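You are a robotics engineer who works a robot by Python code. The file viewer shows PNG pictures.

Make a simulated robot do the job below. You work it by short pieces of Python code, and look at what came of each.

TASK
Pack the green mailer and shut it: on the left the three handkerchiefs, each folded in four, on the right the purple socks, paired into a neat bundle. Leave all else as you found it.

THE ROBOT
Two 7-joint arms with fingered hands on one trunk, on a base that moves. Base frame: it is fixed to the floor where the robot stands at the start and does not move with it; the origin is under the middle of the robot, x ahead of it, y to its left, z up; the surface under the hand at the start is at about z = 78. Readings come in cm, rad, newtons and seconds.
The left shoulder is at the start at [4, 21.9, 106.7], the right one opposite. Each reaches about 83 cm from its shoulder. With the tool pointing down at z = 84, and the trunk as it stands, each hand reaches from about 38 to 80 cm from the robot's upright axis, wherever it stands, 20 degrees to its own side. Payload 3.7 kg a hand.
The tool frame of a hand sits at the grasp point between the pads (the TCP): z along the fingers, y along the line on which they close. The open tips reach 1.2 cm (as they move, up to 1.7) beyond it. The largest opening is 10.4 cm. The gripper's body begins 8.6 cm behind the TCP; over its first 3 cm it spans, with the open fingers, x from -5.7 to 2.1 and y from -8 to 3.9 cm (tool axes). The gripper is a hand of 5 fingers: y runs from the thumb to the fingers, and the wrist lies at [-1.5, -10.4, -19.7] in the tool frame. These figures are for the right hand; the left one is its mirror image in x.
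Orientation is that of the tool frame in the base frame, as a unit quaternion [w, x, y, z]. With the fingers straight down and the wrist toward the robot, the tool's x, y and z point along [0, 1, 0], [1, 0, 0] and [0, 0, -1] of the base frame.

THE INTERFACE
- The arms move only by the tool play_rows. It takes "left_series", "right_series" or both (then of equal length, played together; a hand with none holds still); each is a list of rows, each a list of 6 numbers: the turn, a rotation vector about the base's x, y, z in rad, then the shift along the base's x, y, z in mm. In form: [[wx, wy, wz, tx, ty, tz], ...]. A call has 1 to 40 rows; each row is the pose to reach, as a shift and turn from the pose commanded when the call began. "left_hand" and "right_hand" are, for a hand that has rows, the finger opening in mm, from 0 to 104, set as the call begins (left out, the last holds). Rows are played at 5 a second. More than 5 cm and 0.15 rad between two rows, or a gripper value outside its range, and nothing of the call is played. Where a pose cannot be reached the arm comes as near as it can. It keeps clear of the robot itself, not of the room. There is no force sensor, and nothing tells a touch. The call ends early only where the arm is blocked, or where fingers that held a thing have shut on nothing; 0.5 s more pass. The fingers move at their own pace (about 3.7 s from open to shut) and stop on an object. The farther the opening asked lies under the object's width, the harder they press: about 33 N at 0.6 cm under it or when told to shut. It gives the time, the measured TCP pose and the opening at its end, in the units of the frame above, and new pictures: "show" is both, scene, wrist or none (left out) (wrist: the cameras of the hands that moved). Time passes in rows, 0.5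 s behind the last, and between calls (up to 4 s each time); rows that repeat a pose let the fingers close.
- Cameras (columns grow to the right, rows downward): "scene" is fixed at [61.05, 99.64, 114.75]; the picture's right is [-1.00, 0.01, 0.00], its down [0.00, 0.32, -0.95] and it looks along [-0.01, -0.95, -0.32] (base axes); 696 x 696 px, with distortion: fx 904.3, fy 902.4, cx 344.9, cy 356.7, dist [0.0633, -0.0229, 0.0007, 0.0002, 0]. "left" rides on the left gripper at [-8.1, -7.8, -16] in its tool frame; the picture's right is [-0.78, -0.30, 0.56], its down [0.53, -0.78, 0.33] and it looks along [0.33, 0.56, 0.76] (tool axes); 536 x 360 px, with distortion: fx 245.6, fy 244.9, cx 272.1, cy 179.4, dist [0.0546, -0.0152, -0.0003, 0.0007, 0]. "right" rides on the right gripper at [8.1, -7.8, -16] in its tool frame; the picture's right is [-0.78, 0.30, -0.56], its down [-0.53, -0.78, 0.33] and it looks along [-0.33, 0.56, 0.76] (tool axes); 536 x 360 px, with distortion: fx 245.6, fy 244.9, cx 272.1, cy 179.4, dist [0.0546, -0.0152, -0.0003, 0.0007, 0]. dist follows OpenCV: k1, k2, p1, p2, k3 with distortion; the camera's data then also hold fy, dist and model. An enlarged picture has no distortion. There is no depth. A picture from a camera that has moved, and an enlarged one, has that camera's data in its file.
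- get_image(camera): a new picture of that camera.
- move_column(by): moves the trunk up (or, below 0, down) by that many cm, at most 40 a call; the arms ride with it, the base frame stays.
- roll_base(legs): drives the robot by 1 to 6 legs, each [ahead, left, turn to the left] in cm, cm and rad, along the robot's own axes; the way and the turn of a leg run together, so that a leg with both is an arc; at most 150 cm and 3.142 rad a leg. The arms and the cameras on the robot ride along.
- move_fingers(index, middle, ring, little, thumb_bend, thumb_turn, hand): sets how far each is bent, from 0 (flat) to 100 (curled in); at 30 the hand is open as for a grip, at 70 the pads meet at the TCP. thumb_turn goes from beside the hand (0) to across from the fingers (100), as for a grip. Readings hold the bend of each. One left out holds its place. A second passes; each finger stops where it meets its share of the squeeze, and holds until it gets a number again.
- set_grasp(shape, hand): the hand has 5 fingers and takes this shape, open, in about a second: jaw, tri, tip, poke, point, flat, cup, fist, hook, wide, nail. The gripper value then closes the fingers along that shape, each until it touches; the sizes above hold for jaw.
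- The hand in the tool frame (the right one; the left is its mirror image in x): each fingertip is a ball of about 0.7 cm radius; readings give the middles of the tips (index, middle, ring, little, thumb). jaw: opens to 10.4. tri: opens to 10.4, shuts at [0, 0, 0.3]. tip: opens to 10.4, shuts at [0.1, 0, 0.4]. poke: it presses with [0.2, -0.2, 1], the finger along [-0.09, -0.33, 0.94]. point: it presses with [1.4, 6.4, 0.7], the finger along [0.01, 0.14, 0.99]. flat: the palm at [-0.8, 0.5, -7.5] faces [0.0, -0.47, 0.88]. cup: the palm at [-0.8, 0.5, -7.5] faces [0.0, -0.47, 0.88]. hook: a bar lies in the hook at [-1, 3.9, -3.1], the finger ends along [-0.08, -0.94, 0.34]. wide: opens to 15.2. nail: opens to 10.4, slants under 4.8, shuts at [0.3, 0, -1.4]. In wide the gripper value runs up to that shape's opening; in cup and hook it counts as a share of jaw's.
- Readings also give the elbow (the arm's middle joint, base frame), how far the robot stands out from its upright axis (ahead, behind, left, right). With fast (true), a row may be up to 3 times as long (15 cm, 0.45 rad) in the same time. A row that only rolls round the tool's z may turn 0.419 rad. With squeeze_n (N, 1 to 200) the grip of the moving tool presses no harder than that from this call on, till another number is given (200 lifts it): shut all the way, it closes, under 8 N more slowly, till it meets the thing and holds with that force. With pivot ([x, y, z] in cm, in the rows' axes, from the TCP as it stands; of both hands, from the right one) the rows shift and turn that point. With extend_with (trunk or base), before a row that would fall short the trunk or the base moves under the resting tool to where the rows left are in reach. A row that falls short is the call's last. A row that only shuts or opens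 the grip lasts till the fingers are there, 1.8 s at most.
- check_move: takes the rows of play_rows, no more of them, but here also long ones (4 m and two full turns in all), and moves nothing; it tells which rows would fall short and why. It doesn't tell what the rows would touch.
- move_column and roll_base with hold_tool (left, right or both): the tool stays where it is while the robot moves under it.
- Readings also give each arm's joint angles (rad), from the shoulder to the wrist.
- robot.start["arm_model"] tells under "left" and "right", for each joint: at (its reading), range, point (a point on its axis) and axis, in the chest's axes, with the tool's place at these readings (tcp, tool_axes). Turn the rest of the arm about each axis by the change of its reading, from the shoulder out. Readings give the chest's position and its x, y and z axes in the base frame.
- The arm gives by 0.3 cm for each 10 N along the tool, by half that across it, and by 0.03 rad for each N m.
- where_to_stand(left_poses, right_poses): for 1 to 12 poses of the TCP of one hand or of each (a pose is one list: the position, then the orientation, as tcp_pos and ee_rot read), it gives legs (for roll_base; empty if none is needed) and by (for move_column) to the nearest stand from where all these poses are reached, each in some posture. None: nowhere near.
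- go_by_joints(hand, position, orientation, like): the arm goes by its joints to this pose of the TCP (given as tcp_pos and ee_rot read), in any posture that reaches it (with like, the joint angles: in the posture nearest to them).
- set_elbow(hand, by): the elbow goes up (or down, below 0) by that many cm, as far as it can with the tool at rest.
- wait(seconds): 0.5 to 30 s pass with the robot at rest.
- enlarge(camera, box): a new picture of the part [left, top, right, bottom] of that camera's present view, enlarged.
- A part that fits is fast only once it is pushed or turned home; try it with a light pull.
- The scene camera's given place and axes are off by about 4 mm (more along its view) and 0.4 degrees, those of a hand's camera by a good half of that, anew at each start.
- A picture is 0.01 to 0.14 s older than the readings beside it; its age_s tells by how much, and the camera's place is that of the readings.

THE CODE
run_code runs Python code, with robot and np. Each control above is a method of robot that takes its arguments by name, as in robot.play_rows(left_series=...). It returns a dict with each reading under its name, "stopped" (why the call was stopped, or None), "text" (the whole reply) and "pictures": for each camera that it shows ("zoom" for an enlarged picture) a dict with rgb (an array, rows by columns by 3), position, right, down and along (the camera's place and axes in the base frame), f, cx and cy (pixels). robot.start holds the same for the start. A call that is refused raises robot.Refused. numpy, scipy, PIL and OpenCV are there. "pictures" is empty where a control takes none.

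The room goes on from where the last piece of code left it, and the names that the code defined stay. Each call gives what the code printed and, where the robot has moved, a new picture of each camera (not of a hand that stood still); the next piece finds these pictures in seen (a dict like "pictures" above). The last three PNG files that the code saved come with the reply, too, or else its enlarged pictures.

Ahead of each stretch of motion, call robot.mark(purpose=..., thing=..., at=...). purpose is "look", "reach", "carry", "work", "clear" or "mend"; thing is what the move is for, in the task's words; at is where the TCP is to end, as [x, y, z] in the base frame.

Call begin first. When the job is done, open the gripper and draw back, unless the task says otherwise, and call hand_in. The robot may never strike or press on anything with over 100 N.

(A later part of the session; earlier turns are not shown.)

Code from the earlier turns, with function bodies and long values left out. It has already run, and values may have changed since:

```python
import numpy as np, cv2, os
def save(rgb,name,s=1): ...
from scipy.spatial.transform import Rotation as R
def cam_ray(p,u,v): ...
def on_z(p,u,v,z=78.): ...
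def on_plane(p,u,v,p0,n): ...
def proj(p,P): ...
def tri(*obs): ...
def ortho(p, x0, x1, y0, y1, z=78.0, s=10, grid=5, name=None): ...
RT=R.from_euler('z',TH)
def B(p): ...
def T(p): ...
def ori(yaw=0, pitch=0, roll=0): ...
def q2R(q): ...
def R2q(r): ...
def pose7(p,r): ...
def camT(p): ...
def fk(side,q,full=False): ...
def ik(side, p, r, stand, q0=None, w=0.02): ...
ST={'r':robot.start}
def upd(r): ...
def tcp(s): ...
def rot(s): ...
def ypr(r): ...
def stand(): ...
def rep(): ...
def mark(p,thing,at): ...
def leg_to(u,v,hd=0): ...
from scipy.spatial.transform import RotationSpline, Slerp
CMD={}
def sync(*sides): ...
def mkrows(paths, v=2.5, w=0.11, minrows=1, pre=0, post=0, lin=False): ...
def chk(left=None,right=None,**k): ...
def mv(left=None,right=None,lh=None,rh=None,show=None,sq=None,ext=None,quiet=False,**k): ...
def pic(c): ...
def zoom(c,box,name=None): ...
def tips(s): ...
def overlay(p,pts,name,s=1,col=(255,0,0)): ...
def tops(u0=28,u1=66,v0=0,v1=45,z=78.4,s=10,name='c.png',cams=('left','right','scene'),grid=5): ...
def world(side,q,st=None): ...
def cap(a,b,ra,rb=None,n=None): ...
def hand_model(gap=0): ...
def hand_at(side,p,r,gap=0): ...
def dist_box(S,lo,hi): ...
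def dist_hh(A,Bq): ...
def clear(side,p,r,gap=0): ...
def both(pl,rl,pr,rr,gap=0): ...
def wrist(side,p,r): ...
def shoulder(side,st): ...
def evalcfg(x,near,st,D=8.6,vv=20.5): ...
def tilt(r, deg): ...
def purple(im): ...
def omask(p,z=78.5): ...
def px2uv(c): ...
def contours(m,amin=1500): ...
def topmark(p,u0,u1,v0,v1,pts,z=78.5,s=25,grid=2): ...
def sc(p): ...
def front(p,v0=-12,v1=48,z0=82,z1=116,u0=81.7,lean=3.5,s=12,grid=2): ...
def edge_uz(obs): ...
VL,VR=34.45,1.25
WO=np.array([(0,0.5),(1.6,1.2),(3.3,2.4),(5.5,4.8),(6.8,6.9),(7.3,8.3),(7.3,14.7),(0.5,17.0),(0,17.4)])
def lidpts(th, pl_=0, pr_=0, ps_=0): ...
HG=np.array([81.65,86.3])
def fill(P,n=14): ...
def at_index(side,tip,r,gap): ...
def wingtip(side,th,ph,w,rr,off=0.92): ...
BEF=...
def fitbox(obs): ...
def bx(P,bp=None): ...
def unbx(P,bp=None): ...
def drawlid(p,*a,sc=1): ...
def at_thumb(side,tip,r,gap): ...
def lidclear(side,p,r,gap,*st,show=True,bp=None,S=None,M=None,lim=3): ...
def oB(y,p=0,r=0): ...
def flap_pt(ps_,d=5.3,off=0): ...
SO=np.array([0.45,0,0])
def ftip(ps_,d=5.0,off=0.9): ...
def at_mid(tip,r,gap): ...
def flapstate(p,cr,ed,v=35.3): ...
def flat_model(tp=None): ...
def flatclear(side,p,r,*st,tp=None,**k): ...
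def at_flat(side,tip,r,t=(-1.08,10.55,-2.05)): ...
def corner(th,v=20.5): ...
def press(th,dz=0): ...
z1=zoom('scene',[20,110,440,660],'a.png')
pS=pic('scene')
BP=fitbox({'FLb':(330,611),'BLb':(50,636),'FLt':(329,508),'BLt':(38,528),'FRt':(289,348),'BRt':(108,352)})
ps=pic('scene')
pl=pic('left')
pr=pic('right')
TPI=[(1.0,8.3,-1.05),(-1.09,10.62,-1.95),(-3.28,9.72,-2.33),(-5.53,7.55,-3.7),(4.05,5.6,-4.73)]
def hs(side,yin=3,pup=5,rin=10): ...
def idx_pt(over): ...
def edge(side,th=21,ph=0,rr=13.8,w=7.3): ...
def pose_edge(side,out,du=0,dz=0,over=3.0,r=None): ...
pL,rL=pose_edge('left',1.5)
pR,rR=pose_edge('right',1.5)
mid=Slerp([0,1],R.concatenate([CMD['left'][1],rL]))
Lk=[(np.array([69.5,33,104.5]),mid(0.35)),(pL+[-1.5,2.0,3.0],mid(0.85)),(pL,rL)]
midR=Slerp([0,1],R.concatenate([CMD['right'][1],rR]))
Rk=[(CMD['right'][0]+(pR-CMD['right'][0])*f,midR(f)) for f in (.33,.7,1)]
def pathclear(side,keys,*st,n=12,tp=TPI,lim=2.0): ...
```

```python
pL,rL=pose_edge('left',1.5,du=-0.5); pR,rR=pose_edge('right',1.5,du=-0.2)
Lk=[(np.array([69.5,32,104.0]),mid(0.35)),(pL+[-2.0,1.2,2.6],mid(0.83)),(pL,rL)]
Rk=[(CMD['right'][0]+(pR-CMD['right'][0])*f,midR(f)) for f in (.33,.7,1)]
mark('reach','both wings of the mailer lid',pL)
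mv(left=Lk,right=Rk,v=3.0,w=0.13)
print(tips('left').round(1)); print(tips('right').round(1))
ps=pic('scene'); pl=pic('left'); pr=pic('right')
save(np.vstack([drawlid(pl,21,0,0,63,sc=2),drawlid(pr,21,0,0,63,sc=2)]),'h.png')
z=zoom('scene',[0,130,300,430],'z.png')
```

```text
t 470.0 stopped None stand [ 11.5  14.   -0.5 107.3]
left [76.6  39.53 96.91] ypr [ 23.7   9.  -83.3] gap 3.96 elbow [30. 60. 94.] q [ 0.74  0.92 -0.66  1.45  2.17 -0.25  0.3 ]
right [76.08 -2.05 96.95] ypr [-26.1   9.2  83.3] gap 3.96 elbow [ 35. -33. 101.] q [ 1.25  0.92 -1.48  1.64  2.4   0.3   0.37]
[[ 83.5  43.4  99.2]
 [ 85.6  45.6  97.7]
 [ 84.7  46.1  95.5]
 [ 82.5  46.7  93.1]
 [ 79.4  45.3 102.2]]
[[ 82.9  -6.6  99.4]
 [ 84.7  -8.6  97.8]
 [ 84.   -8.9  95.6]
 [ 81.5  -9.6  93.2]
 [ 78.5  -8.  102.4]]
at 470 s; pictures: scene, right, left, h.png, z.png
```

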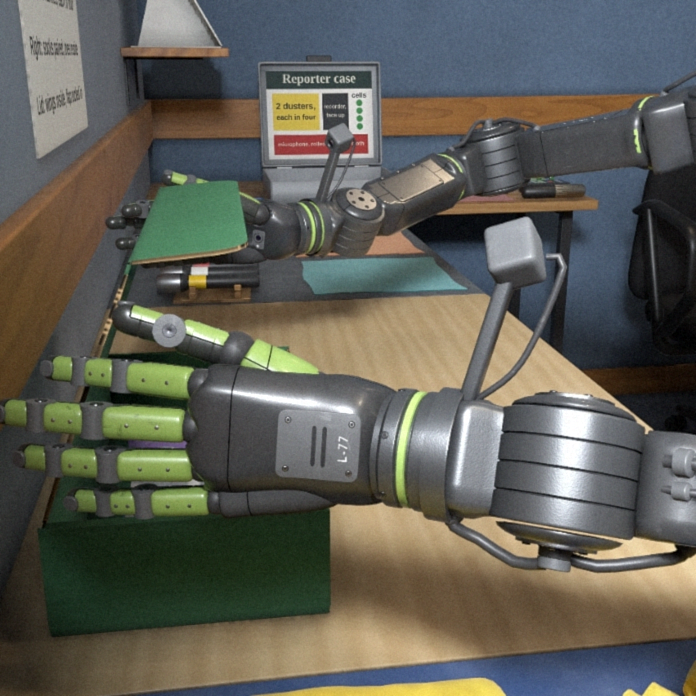

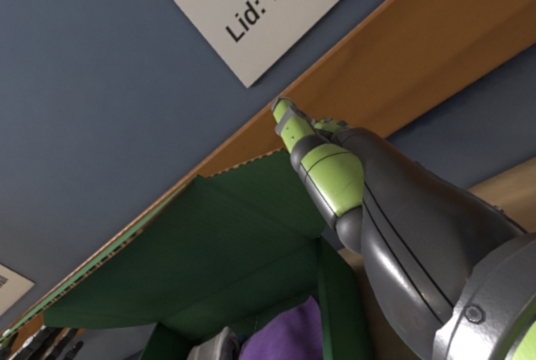

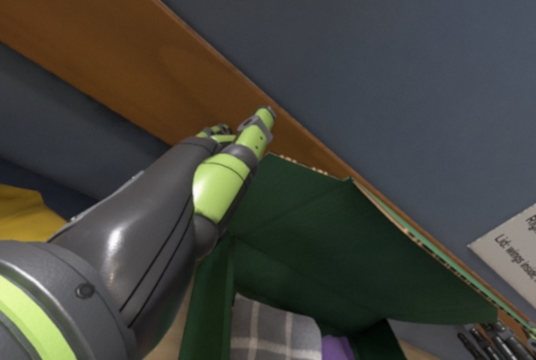

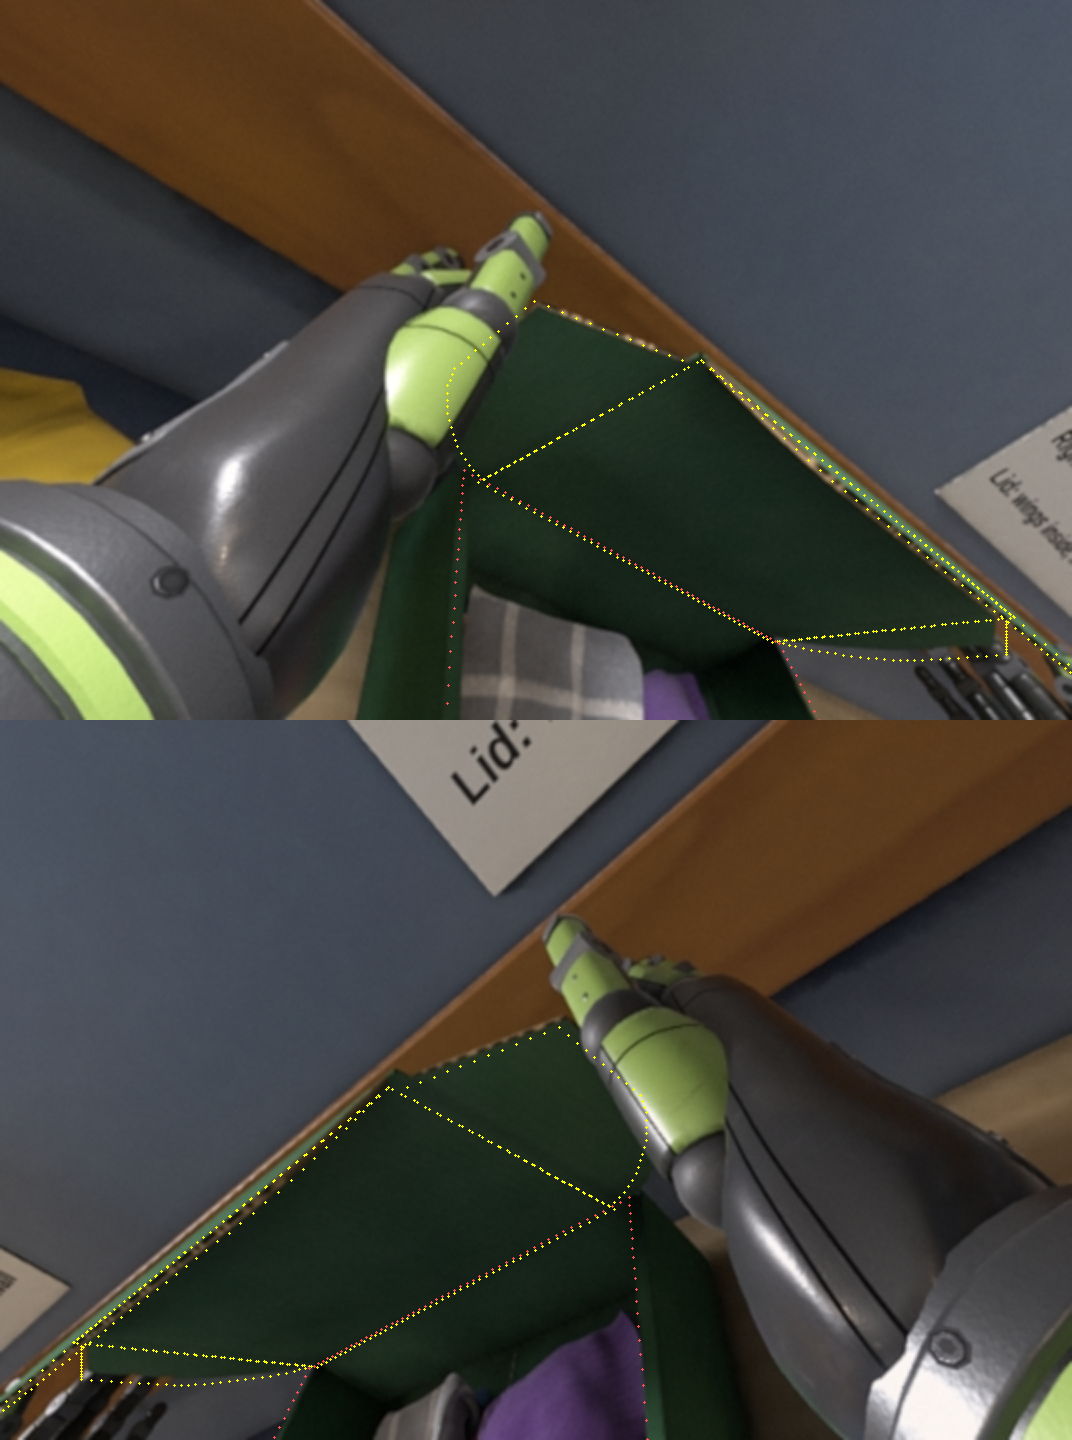

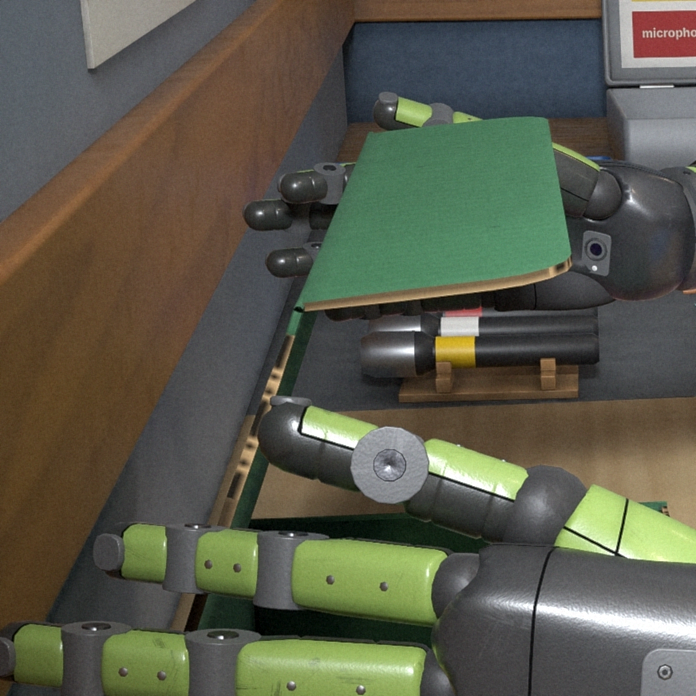

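```python
P0={s:CMD[s][0].copy() for s in CMD}
def rel(side,inw,fwd,dn):
    sg=-1 if side=='left' else 1
    return P0[side]+R.from_euler('z',BP[0],degrees=True).apply([-fwd,sg*inw,-dn])
ks=[(1.9,0.2,0),(2.8,2.5,0.6),(3.9,5.5,1.2)]
Lk=[(rel('left',*k),None) for k in ks]; Rk=[(rel('right',*k),None) for k in ks]
mark('work','both wings of the mailer lid',Lk[-1][0])
mv(left=Lk,right=Rk,v=1.0)
print(tips('left').round(1)); print(tips('right').round(1)); print(ST['r']['left_bend'],ST['r']['right_bend'])
z=zoom('scene',[0,130,400,530],'z.png')
```

```text
t 472.3 stopped None stand [ 11.5  14.   -0.5 107.3]
left [71.05 36.15 95.82] ypr [ 24.4   9.2 -83.5] gap 3.82 elbow [27. 63. 96.] q [ 0.71  1.1  -0.86  1.75  2.13  0.04  0.46]
right [70.68  1.77 95.62] ypr [-26.6   8.9  83.3] gap 4.16 elbow [ 34. -33. 101.] q [ 1.27  0.95 -1.6   1.88  2.52  0.53  0.23]
[[ 78.5  42.   98.9]
 [ 79.9  42.4  96.7]
 [ 79.1  42.8  94.4]
 [ 76.9  43.4  92. ]
 [ 73.7  42.  101.1]]
[[ 77.4  -2.7  97.8]
 [ 79.2  -4.8  96.4]
 [ 78.5  -5.1  94.2]
 [ 76.   -5.8  91.8]
 [ 73.1  -4.2 101. ]]
[0.0, 0.0, 0.0, 0.0, 70.0, 0.0] [11.0, 0.0, 0.0, 0.0, 70.0, 0.0]
at 473 s; pictures: scene, right, left, z.png
```

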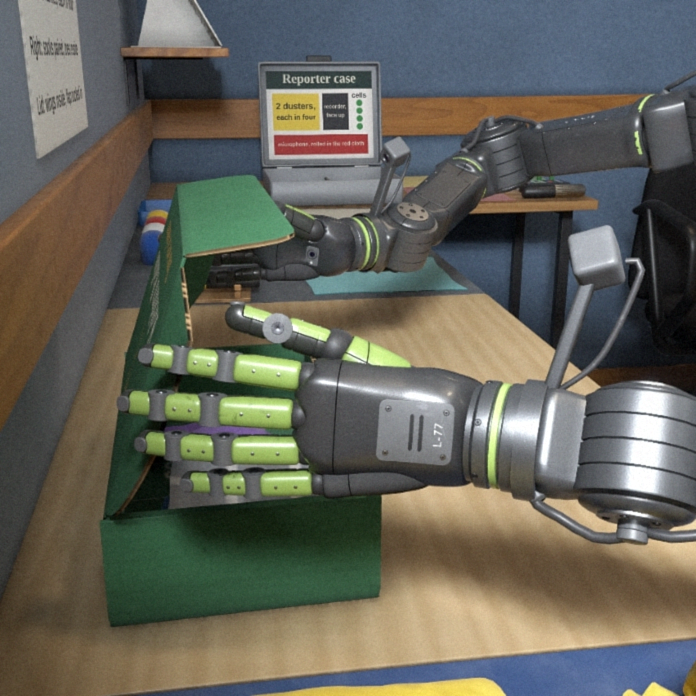

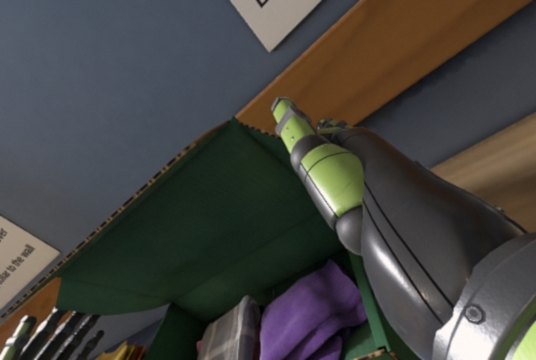

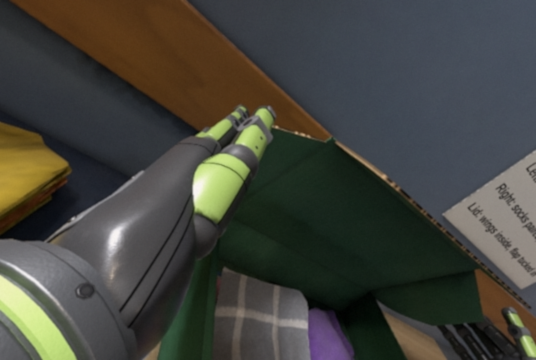

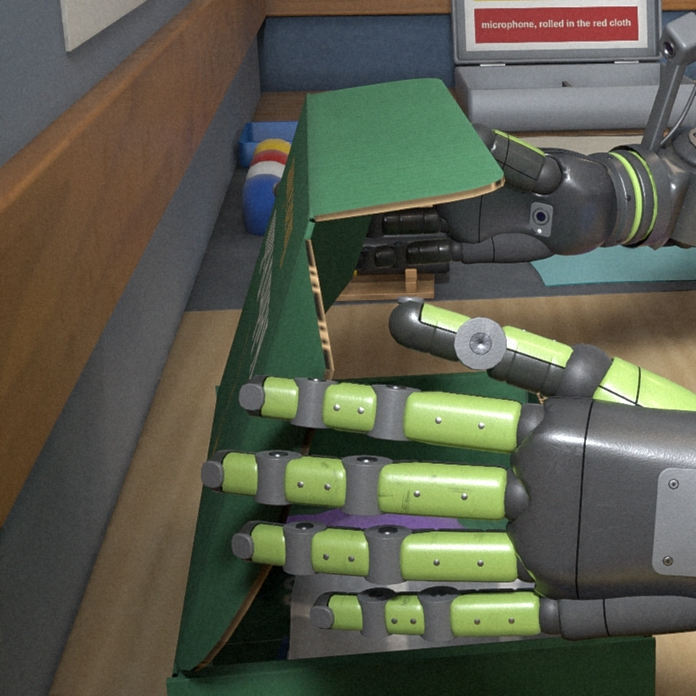

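```python
ps=pic('scene'); pl=pic('left'); pr=pic('right')
z1=zoom('scene',[80,330,420,670],'z1.png')
save(np.vstack([cv2.resize(np.ascontiguousarray(p['rgb']).astype(np.uint8),None,fx=2,fy=2,interpolation=cv2.INTER_CUBIC) for p in (pl,pr)]),'h.png')
print(BEF, SO)
```

```text
{'FLb': ((391, 597), 78.1), 'BLb': ((123, 621), 78.1), 'FLt': ((392, 495), 86.3), 'BLt': ((114, 516), 86.3), 'FRt': ((324, 343), 86.3), 'BRt': ((147, 350), 86.3)} [0.45 0.   0.  ]
at 473 s; pictures: z1.png, h.png
```

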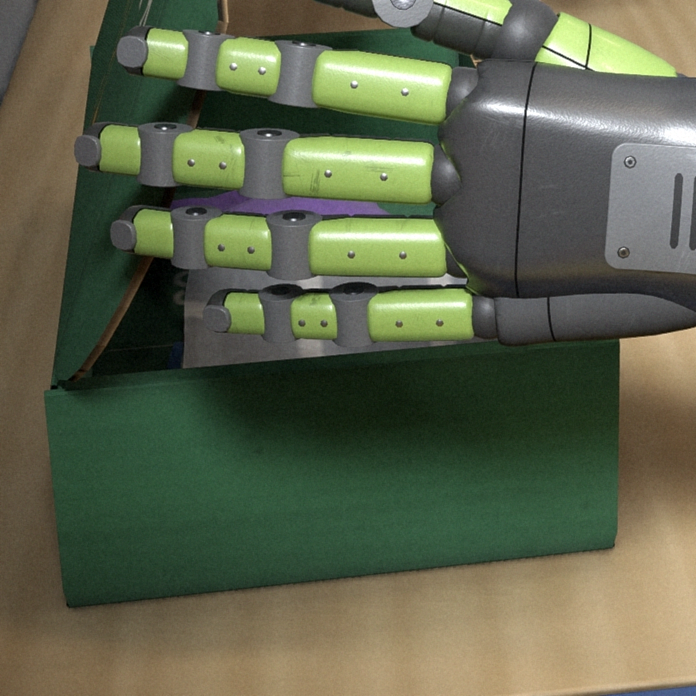

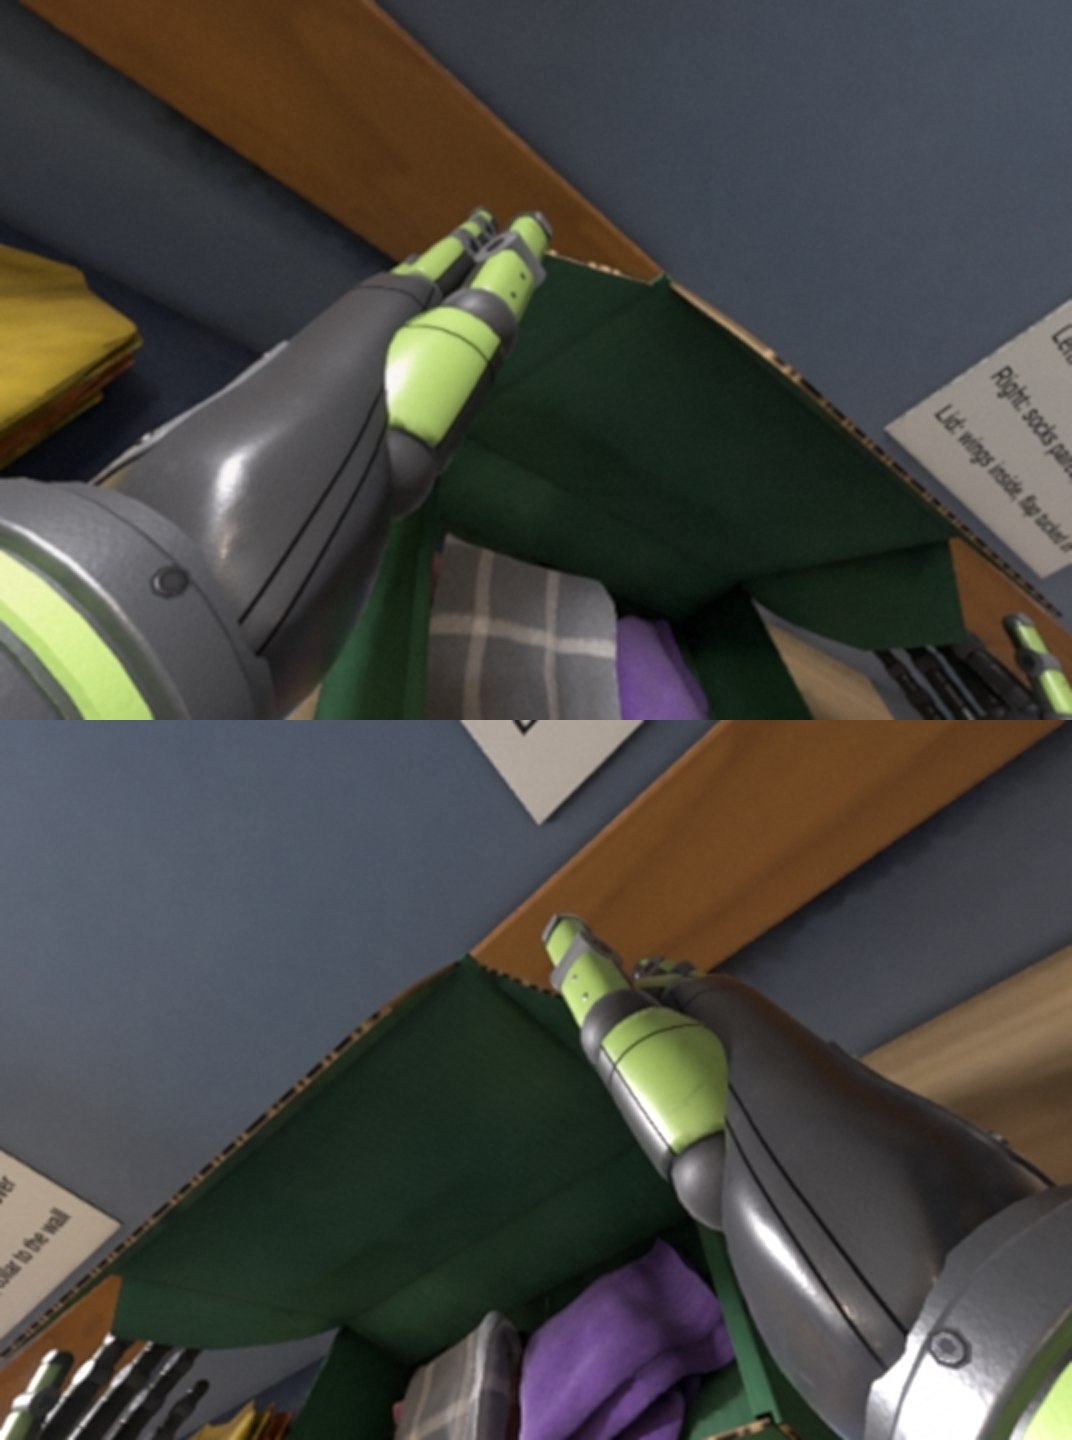

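```python
from scipy.optimize import least_squares
def named(th,phl,phr,ps_):
    L=lidpts(th,phl,phr,ps_); P=L['panel']
    d={'hL':P[0],'cL':P[1],'cR':P[2],'hR':P[3],'wL':L['wl'][6],'wR':L['wr'][6],'wLt':L['wl'][7],'wRt':L['wr'][7],'wLb':L['wl'][5],'wRb':L['wr'][5],'fL':(L['flap'][2]+L['flap'][3])/2,'fR':(L['flap'][4]+L['flap'][5])/2}
    return d
BOXP={k:on_z(pS,*BEF[k][0],BEF[k][1])+SO for k in BEF}
print({k:v.round(1).tolist() for k,v in BOXP.items()})
def fitall(obs,x0,show=True):
    def res(x):
        N=named(*x[3:7]); N.update(BOXP); e=[]
        for p,k,px in obs:
            X=bx(N[k],x[:3]); sc_=p['f']>600 and p['position'][1]>80
            if sc_: X=X-SO
            o,d=cam_ray(p,*px); v=X-o; e+=list((v-d*(v@d))*(1.5 if sc_ else 1.0))
        return np.r_[e,(np.array(x)-x0)*0.003]
    s=least_squares(res,np.array(x0,float))
    if show:
        print('BP',s.x[:3].round(2),'theta %.1f phiL %.1f phiR %.1f psi %.1f'%tuple(s.x[3:7]))
        print([(k,round(float(np.linalg.norm(s.fun[3*i:3*i+3])),2)) for i,(p,k,px) in enumerate(obs)])
    return s.x
h2=lambda u,v:((u-.5)/2,(v-.5)/2)
obs=[(ps,'FLb',(379.9,597.7)),(ps,'BLb',(113.2,626)),(ps,'BLt',(102,521.5)),(ps,'BRt',(124.5,352.5)),(ps,'cL',(179.3,256.4)),(ps,'cR',(176.4,184.6)),(ps,'wL',(189,345.5)),
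 (pl,'cL',h2(664,276)),(pl,'wR',h2(965,640)),(pl,'hR',h2(750,583)),(pl,'wRt',h2(950,540)),
 (pr,'cR',h2(468,235)),(pr,'wL',h2(113,615)),(pr,'hL',h2(345,606)),(pr,'wLt',h2(120,556))]
x=fitall(obs,[-4,1,1,21,20,50,63])
BP=list(x[:3])
save(np.vstack([drawlid(pl,*x[3:],sc=2),drawlid(pr,*x[3:],sc=2)]),'h.png'); save(drawlid(ps,*x[3:],sc=1.5),'s.png')
for s in('left','right'):
    print(s,'edge',edge(s,x[3],x[4] if s=='left' else x[5]).round(1),'err',(tcp(s)-CMD[s][0]).round(2),np.degrees((rot(s)*CMD[s][1].inv()).as_rotvec()).round(2))
```

```text
{'FLb': [63.5, 35.3, 78.1], 'BLb': [82.0, 35.1, 78.1], 'FLt': [63.7, 35.7, 86.3], 'BLt': [81.9, 35.6, 86.3], 'FRt': [63.6, 1.5, 86.3], 'BRt': [81.4, 1.0, 86.3]}
BP [ 2.04  1.47 -0.12] theta 19.0 phiL 7.7 phiR 46.2 psi 63.0
[('FLb', 0.4), ('BLb', 0.4), ('BLt', 0.33), ('BRt', 0.21), ('cL', 0.14), ('cR', 0.71), ('wL', 0.53), ('cL', 0.1), ('wR', 0.71), ('hR', 0.86), ('wRt', 0.41), ('cR', 0.66), ('wL', 0.61), ('hL', 0.25), ('wLt', 0.36)]
left edge [76.9 41.7 99. ] err [0.01 0.43 0.15] [-0.   -0.07  0.8 ]
right edge [74.4 -3.9 97.6] err [-0.01 -0.08 -0.05] [-0.15  0.29 -0.42]
at 473 s; pictures: h.png, s.png
```

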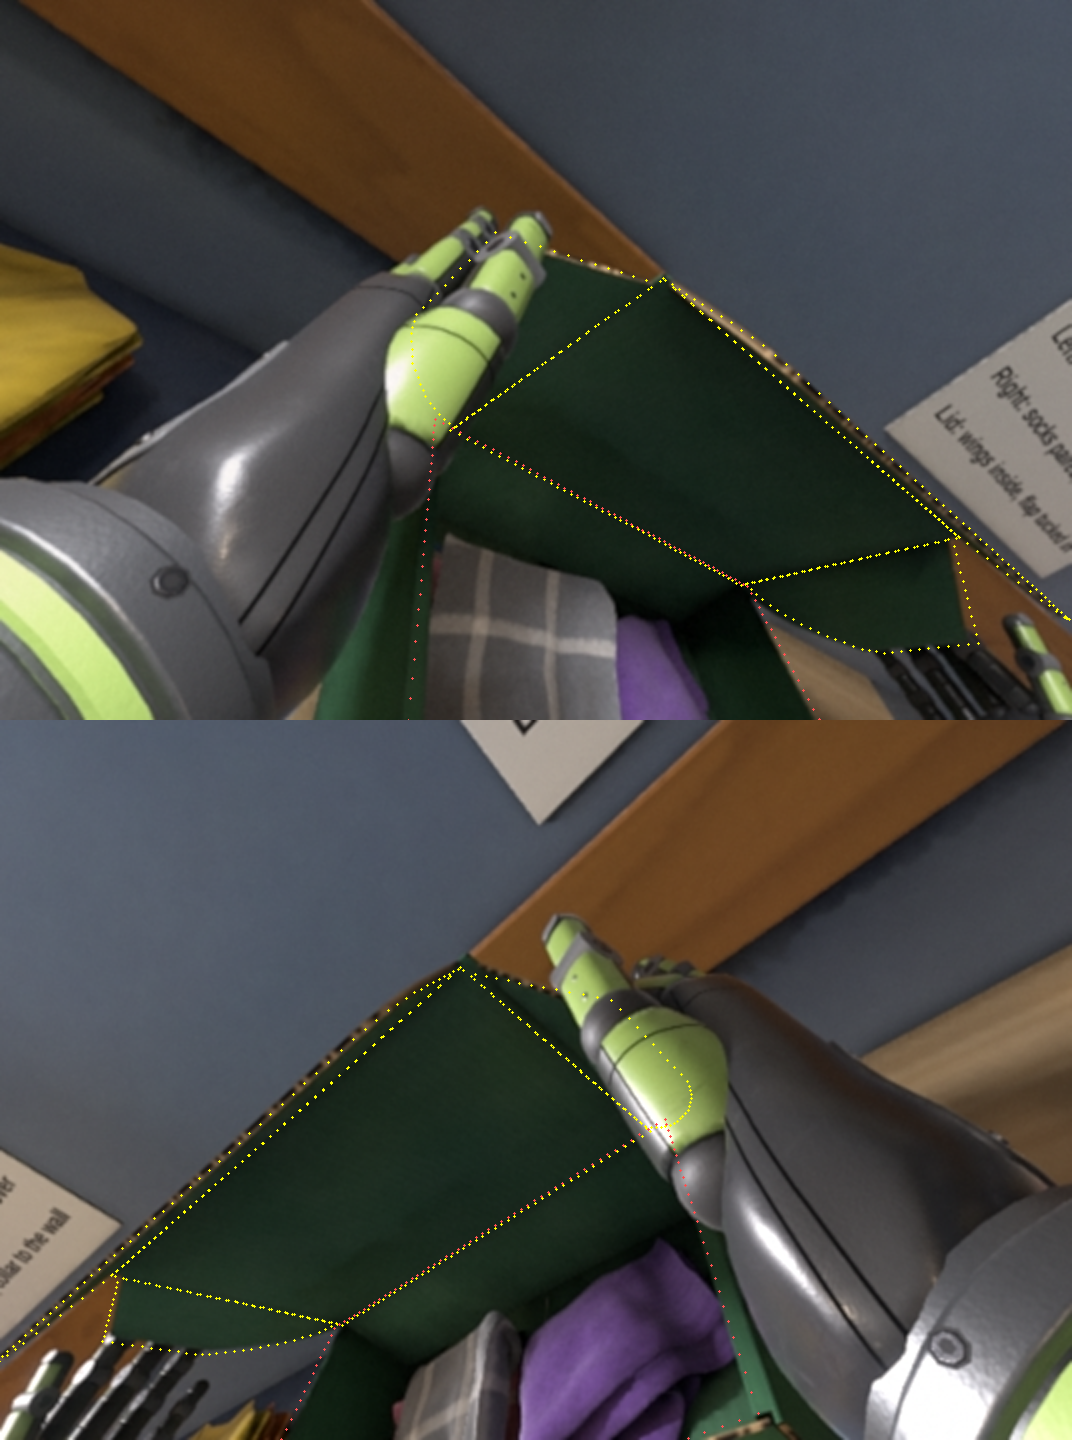

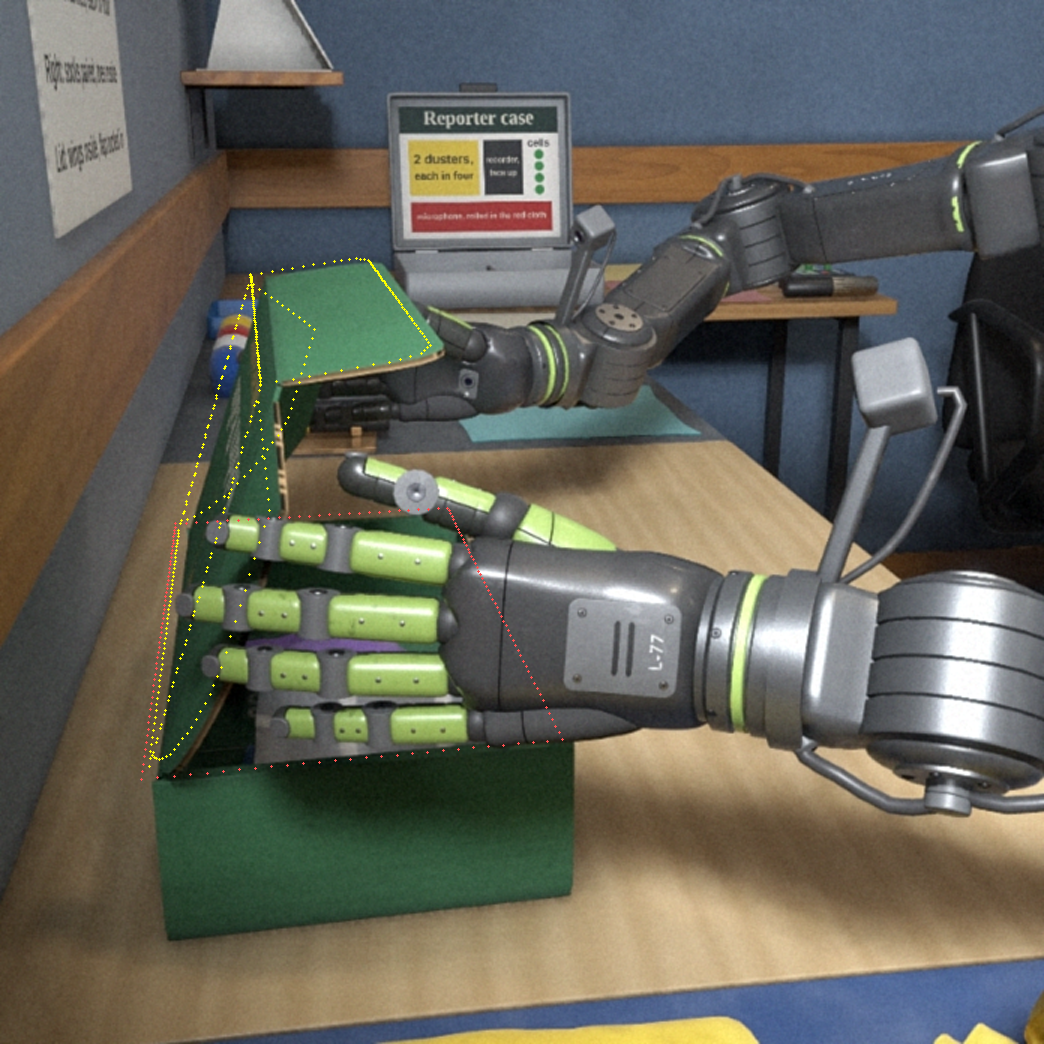

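```python
def cpt(side,th,ph,bp,rr,w=7.3,off=0.0): return bx(wingtip(side,th,ph,w,rr,off=off),bp)
S0=dict(th=19,L=12,R=46,bp=np.array([2.0,1.47,-0.12]))
St=[dict(th=25,L=22,R=47,bp=np.array([1.7,1.0,-0.1])),dict(th=28,L=36,R=49,bp=np.array([1.2,0.5,0])),dict(th=27,L=52,R=53,bp=np.array([0.7,0.0,0]))]
P0={s:CMD[s][0].copy() for s in CMD}
Lk=[];Rk=[]
for S,ex in zip(St,(0.3,0.3,0.0)):
    dL=cpt('left',S['th'],S['L'],S['bp'],12.8)-cpt('left',S0['th'],S0['L'],S0['bp'],12.8)+[0,-0.15,-ex]
    dR=cpt('right',S['th'],S['R'],S['bp'],13.3)-cpt('right',S0['th'],S0['R'],S0['bp'],13.3)+[0,0.1,0]
    print(dL.round(2),dR.round(2))
    Lk.append((P0['left']+dL,None)); Rk.append((P0['right']+dR,None))
S=St[-1]
flatclear('left',Lk[-1][0],CMD['left'][1],S['th'],S['L'],S['R'],63,tp=[(1.15,9.5,-2.4)]+TPI[1:],bp=S['bp']); flatclear('right',Rk[-1][0],CMD['right'][1],S['th'],S['L'],S['R'],63,tp=TPI,bp=S['bp'])
mark('work','both wings of the mailer lid',Lk[-1][0])
mv(left=Lk,right=Rk,v=0.9)
def st_():
    for s in('left','right'):
        print(s,tips(s).round(1).tolist(),ST['r'][s+'_bend'],'err',(tcp(s)-CMD[s][0]).round(2),np.degrees((RT.inv()*rot(s)*CMD[s][1].inv()*RT).as_rotvec()).round(2))
st_()
def shots():
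    global ps,pl,pr
    ps=pic('scene'); pl=pic('left'); pr=pic('right')
    save(np.vstack([cv2.resize(np.ascontiguousarray(p['rgb']).astype(np.uint8),None,fx=2,fy=2,interpolation=cv2.INTER_CUBIC) for p in (pl,pr)]),'h.png')
shots(); z=zoom('scene',[60,150,560,650],'z.png')
```

```text
[-2.62 -0.58 -1.46] [-1.75  0.18 -1.07]
[-4.81 -1.39 -2.62] [-3.09  0.46 -1.71]
[-6.23 -2.8  -2.82] [-3.91  0.87 -1.66]
left [64.8 32.9 92.9] {'wl': (-0.6, [1, 8, -3])}
right [66.8  2.7 94. ] {'wr': (-0.7, [1, 6, -4])}
t 476.0 stopped None stand [ 11.5  14.   -0.5 107.3]
left [64.76 33.19 92.86] ypr [ 24.2   9.2 -83.3] gap 3.54 elbow [24. 64. 96.] q [ 0.52  1.18 -0.84  1.98  2.2   0.23  0.33]
right [66.78  2.8  94.13] ypr [-26.3   9.3  83.3] gap 4.72 elbow [ 33. -34. 100.] q [ 1.2   0.99 -1.61  2.    2.48  0.63  0.2 ]
left [[72.2, 40.4, 97.5], [73.7, 39.8, 93.8], [72.9, 39.9, 91.5], [70.6, 40.5, 89.1], [67.4, 39.0, 98.2]] [0.0, 0.0, 0.0, 0.0, 70.0, 0.0] err [-0.06  0.28  0.01] [ 0.23 -0.02  0.6 ]
right [[73.8, -2.7, 95.5], [75.4, -3.8, 95.0], [74.6, -4.0, 92.8], [72.2, -4.8, 90.4], [69.2, -3.1, 99.6]] [5.0, 0.0, 0.0, 0.0, 70.0, 0.0] err [-0.    0.08  0.12] [-0.26 -0.11 -0.16]
at 476 s; pictures: scene, right, left, h.png, z.png
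```

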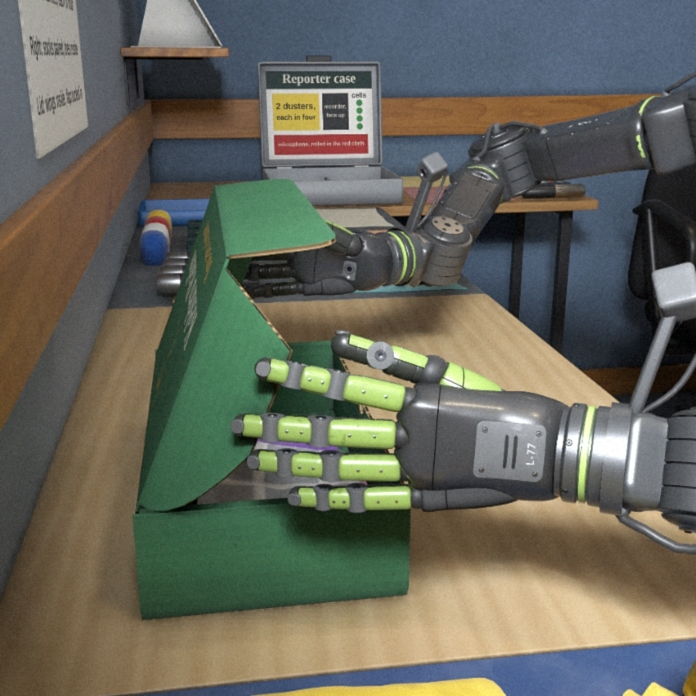

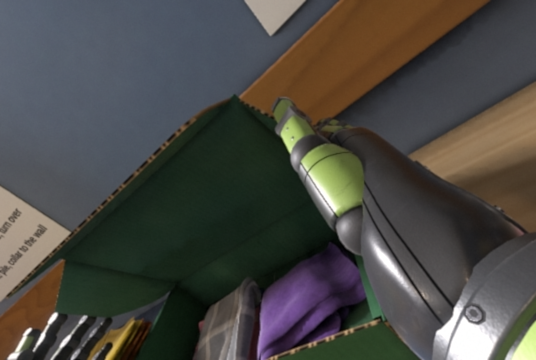

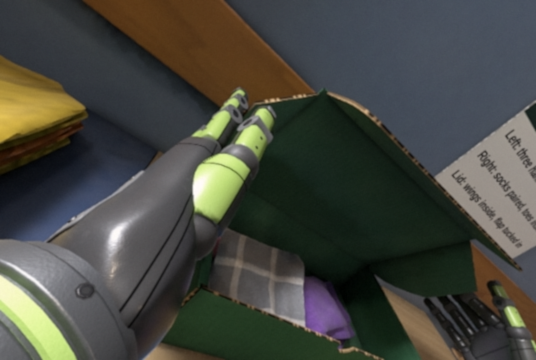

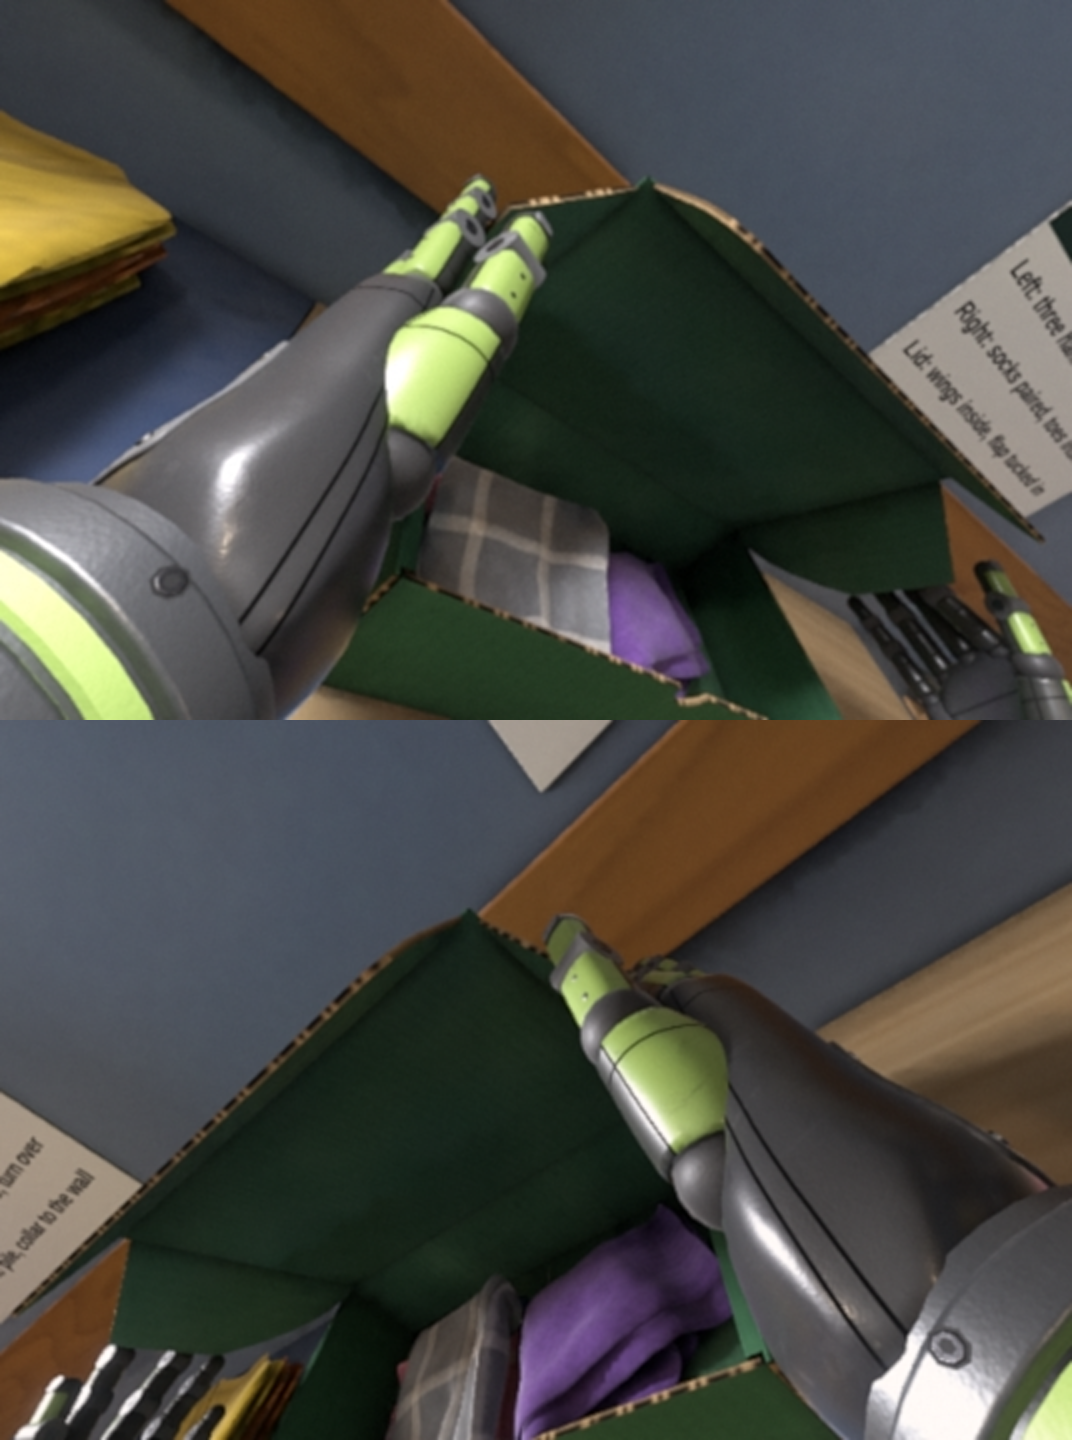

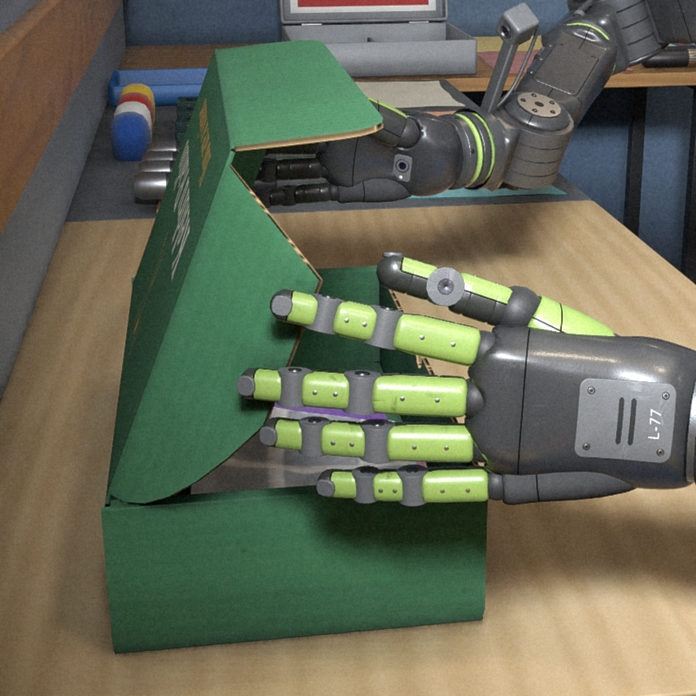

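```python
def zs(u,v,box): s=(box[2]-box[0])/696; return (box[0]+u*s,box[1]+v*s)
b=[60,150,560,650]
obs=[(ps,'FLb',zs(484,620,b)),(ps,'BLb',zs(115,653,b)),(ps,'BLt',zs(103,508,b)),(ps,'BRt',zs(133,277,b)),(ps,'cL',zs(234,151,b)),(ps,'cR',zs(217,49,b)),(ps,'wL',zs(321,281,b)),(ps,'fL',zs(376,131,b)),
 (pl,'cL',h2(650,180)),(pl,'wL',h2(510,208)),(pl,'wR',h2(953,582)),(pl,'wRt',h2(941,480)),
 (pr,'cR',h2(471,190)),(pr,'wL',h2(112,622)),(pr,'wLt',h2(128,521))]
x=fitall(obs,[0,0,0,21,50,50,63]); BP=list(x[:3])
for s in('left','right'):
    ph=x[4] if s=='left' else x[5]
    t=np.radians(x[3]); er=np.array([-np.sin(t),0,np.cos(t)]); en=np.array([-np.cos(t),0,-np.sin(t)]); sg=1 if s=='left' else -1
    ev=np.array([0,sg,0.]); f_=np.radians(ph); d=ev*np.cos(f_)+en*np.sin(f_); nn=ev*np.sin(f_)-en*np.cos(f_)
    Q=unbx(tips(s))-[HG[0],VL if s=='left' else VR,HG[1]]
    print(s,'r,w,off',np.c_[Q@er,Q@d,Q@nn].round(1).tolist(), 'edge',edge(s,x[3],ph).round(1))
print(ST['r']['left_fingertips'],ST['r']['right_fingertips'])
```

```text
BP [ 0.39 -0.98 -0.43] theta 21.2 phiL 42.0 phiR 54.8 psi 66.2
[('FLb', 0.5), ('BLb', 0.41), ('BLt', 0.36), ('BRt', 0.1), ('cL', 0.37), ('cR', 0.87), ('wL', 0.2), ('fL', 0.24), ('cL', 0.12), ('wL', 0.38), ('wR', 0.77), ('wRt', 0.5), ('cR', 0.7), ('wL', 0.81), ('wLt', 0.54)]
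left r,w,off [[13.5, 7.2, 1.6], [9.4, 6.7, 1.2], [7.6, 7.8, 0.0], [6.2, 10.3, -1.8], [15.8, 9.0, -2.5]] edge [71.  39.4 97.4]
right r,w,off [[11.1, 4.6, 1.1], [10.1, 4.2, 2.7], [8.3, 5.6, 2.0], [6.9, 8.6, 0.8], [16.6, 7.2, -0.3]] edge [70.3 -3.4 97. ]
[[-2.62, 10.41, -3.89], [1.1, 10.87, -2.27], [3.28, 9.81, -2.37], [5.52, 7.62, -3.6], [-3.96, 5.62, -4.72]] [[-0.26, 8.87, -1.79], [-1.09, 10.62, -1.97], [-3.25, 9.74, -2.28], [-5.53, 7.5, -3.76], [4.07, 5.61, -4.74]]
at 476 s; pictures: none, as the robot has not moved
```

```python
TH=21.2; er_=R.from_euler('z',BP[0],degrees=True).apply([-np.sin(np.radians(TH)),0,np.cos(np.radians(TH))])
P0={s:CMD[s] for s in CMD}
def about(side,c0,c1,Rt):
    p,r=P0[side]; return (c1+Rt.apply(p-c0), RT*Rt*RT.inv()*r)
Lk=[];Rk=[]
cL0=cpt('left',TH,43,BP,11.5); cR0=cpt('right',TH,55,BP,11.3)
seq=[(56,67,0,.25),(80,72,4,.6),(92,86,14,.85),(102,101,24,1)]
for fl,fr,yw,f in seq:
    Rp=R.from_euler('y',7*f,degrees=True)
    Lk.append(about('left',cL0,cpt('left',TH,fl,BP,11.5)+[0,0,0.5*f],Rp))
    Rk.append(about('right',cR0,cpt('right',TH,fr,BP,11.3)+[0,0,0.3*f],Rp*R.from_rotvec(-er_*np.radians(yw))))
def mytp(s): return [tuple(np.array(t)*[(1 if s=='right' else -1),1,1]) for t in ST['r'][s+'_fingertips']]
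for (fl,fr,yw,f),l,r_ in zip(seq,Lk,Rk):
    print(fl,fr,ypr(l[1]).round(0),ypr(r_[1]).round(0))
    flatclear('left',*l,TH,fl,fr,66,tp=mytp('left'),lim=3); flatclear('right',*r_,TH,fl,fr,66,tp=mytp('right'),lim=3)
chk(Lk,Rk)
print([ (j['range']) for j in robot.start['arm_model']['right']['joints']] if 'joints' in robot.start['arm_model']['right'] else robot.start['arm_model']['right'].keys())
```

```text
56 67 [ 24.   7. -83.] [-26.   8.  83.]
left [63.8 31.7 92.8] {'wl': (-0.4, [-1, 10, -3])}
right [66.1  4.1 93.9] {'wr': (-0.7, [0, 7, -4])}
80 72 [ 23.   5. -82.] [-30.   5.  83.]
left [62.6 28.8 92.9] {'wl': (-0.5, [-1, 11, -2]), 'wallL': (1.7, [-6, 8, -4]), 'front': (2.5, [-5, 4, -6])}
right [66.2  4.9 94.3] {'wr': (-0.7, [0, 7, -4])}
92 86 [ 23.   4. -81.] [-40.   2.  84.]
left [62.5 27.3 93.2] {'wl': (-0.7, [-1, 11, -2]), 'wallL': (1.7, [-6, 8, -4]), 'front': (2.4, [-5, 4, -6])}
right [67.   7.3 94.7] {'wr': (-0.7, [0, 7, -3]), 'flap': (2.8, [4, 6, -5]), 'wallR': (2.8, [-6, 8, -4])}
102 101 [ 23.   3. -81.] [-49.  -1.  85.]
left [62.6 26.  93.4] {'wl': (-0.7, [-1, 10, -3]), 'wallL': (2.0, [-6, 8, -4]), 'front': (2.7, [-5, 4, -6])}
right [68.4  9.5 95.1] {'wr': (-0.8, [0, 7, -3]), 'flap': (2.6, [4, 6, -5]), 'wallR': (2.8, [-6, 8, -4])}
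7 rows: every row is in reach
left fingertips at the last pose, as now bent (base frame): [[64.9, 43.4, 97.2], [66.0, 42.9, 93.3], [64.9, 42.8, 91.1], [62.3, 43.0, 89.0], [60.5, 41.4, 98.4]]
right fingertips at the last pose, as now bent (base frame): [[71.7, 12.4, 94.9], [72.8, 11.1, 94.1], [71.8, 11.3, 92.0], [69.1, 11.6, 89.9], [67.7, 12.6, 99.6]]
dict_keys(['at', 'range', 'point', 'axis', 'slides', 'tcp', 'tool_axes'])
at 476 s; pictures: scene
```

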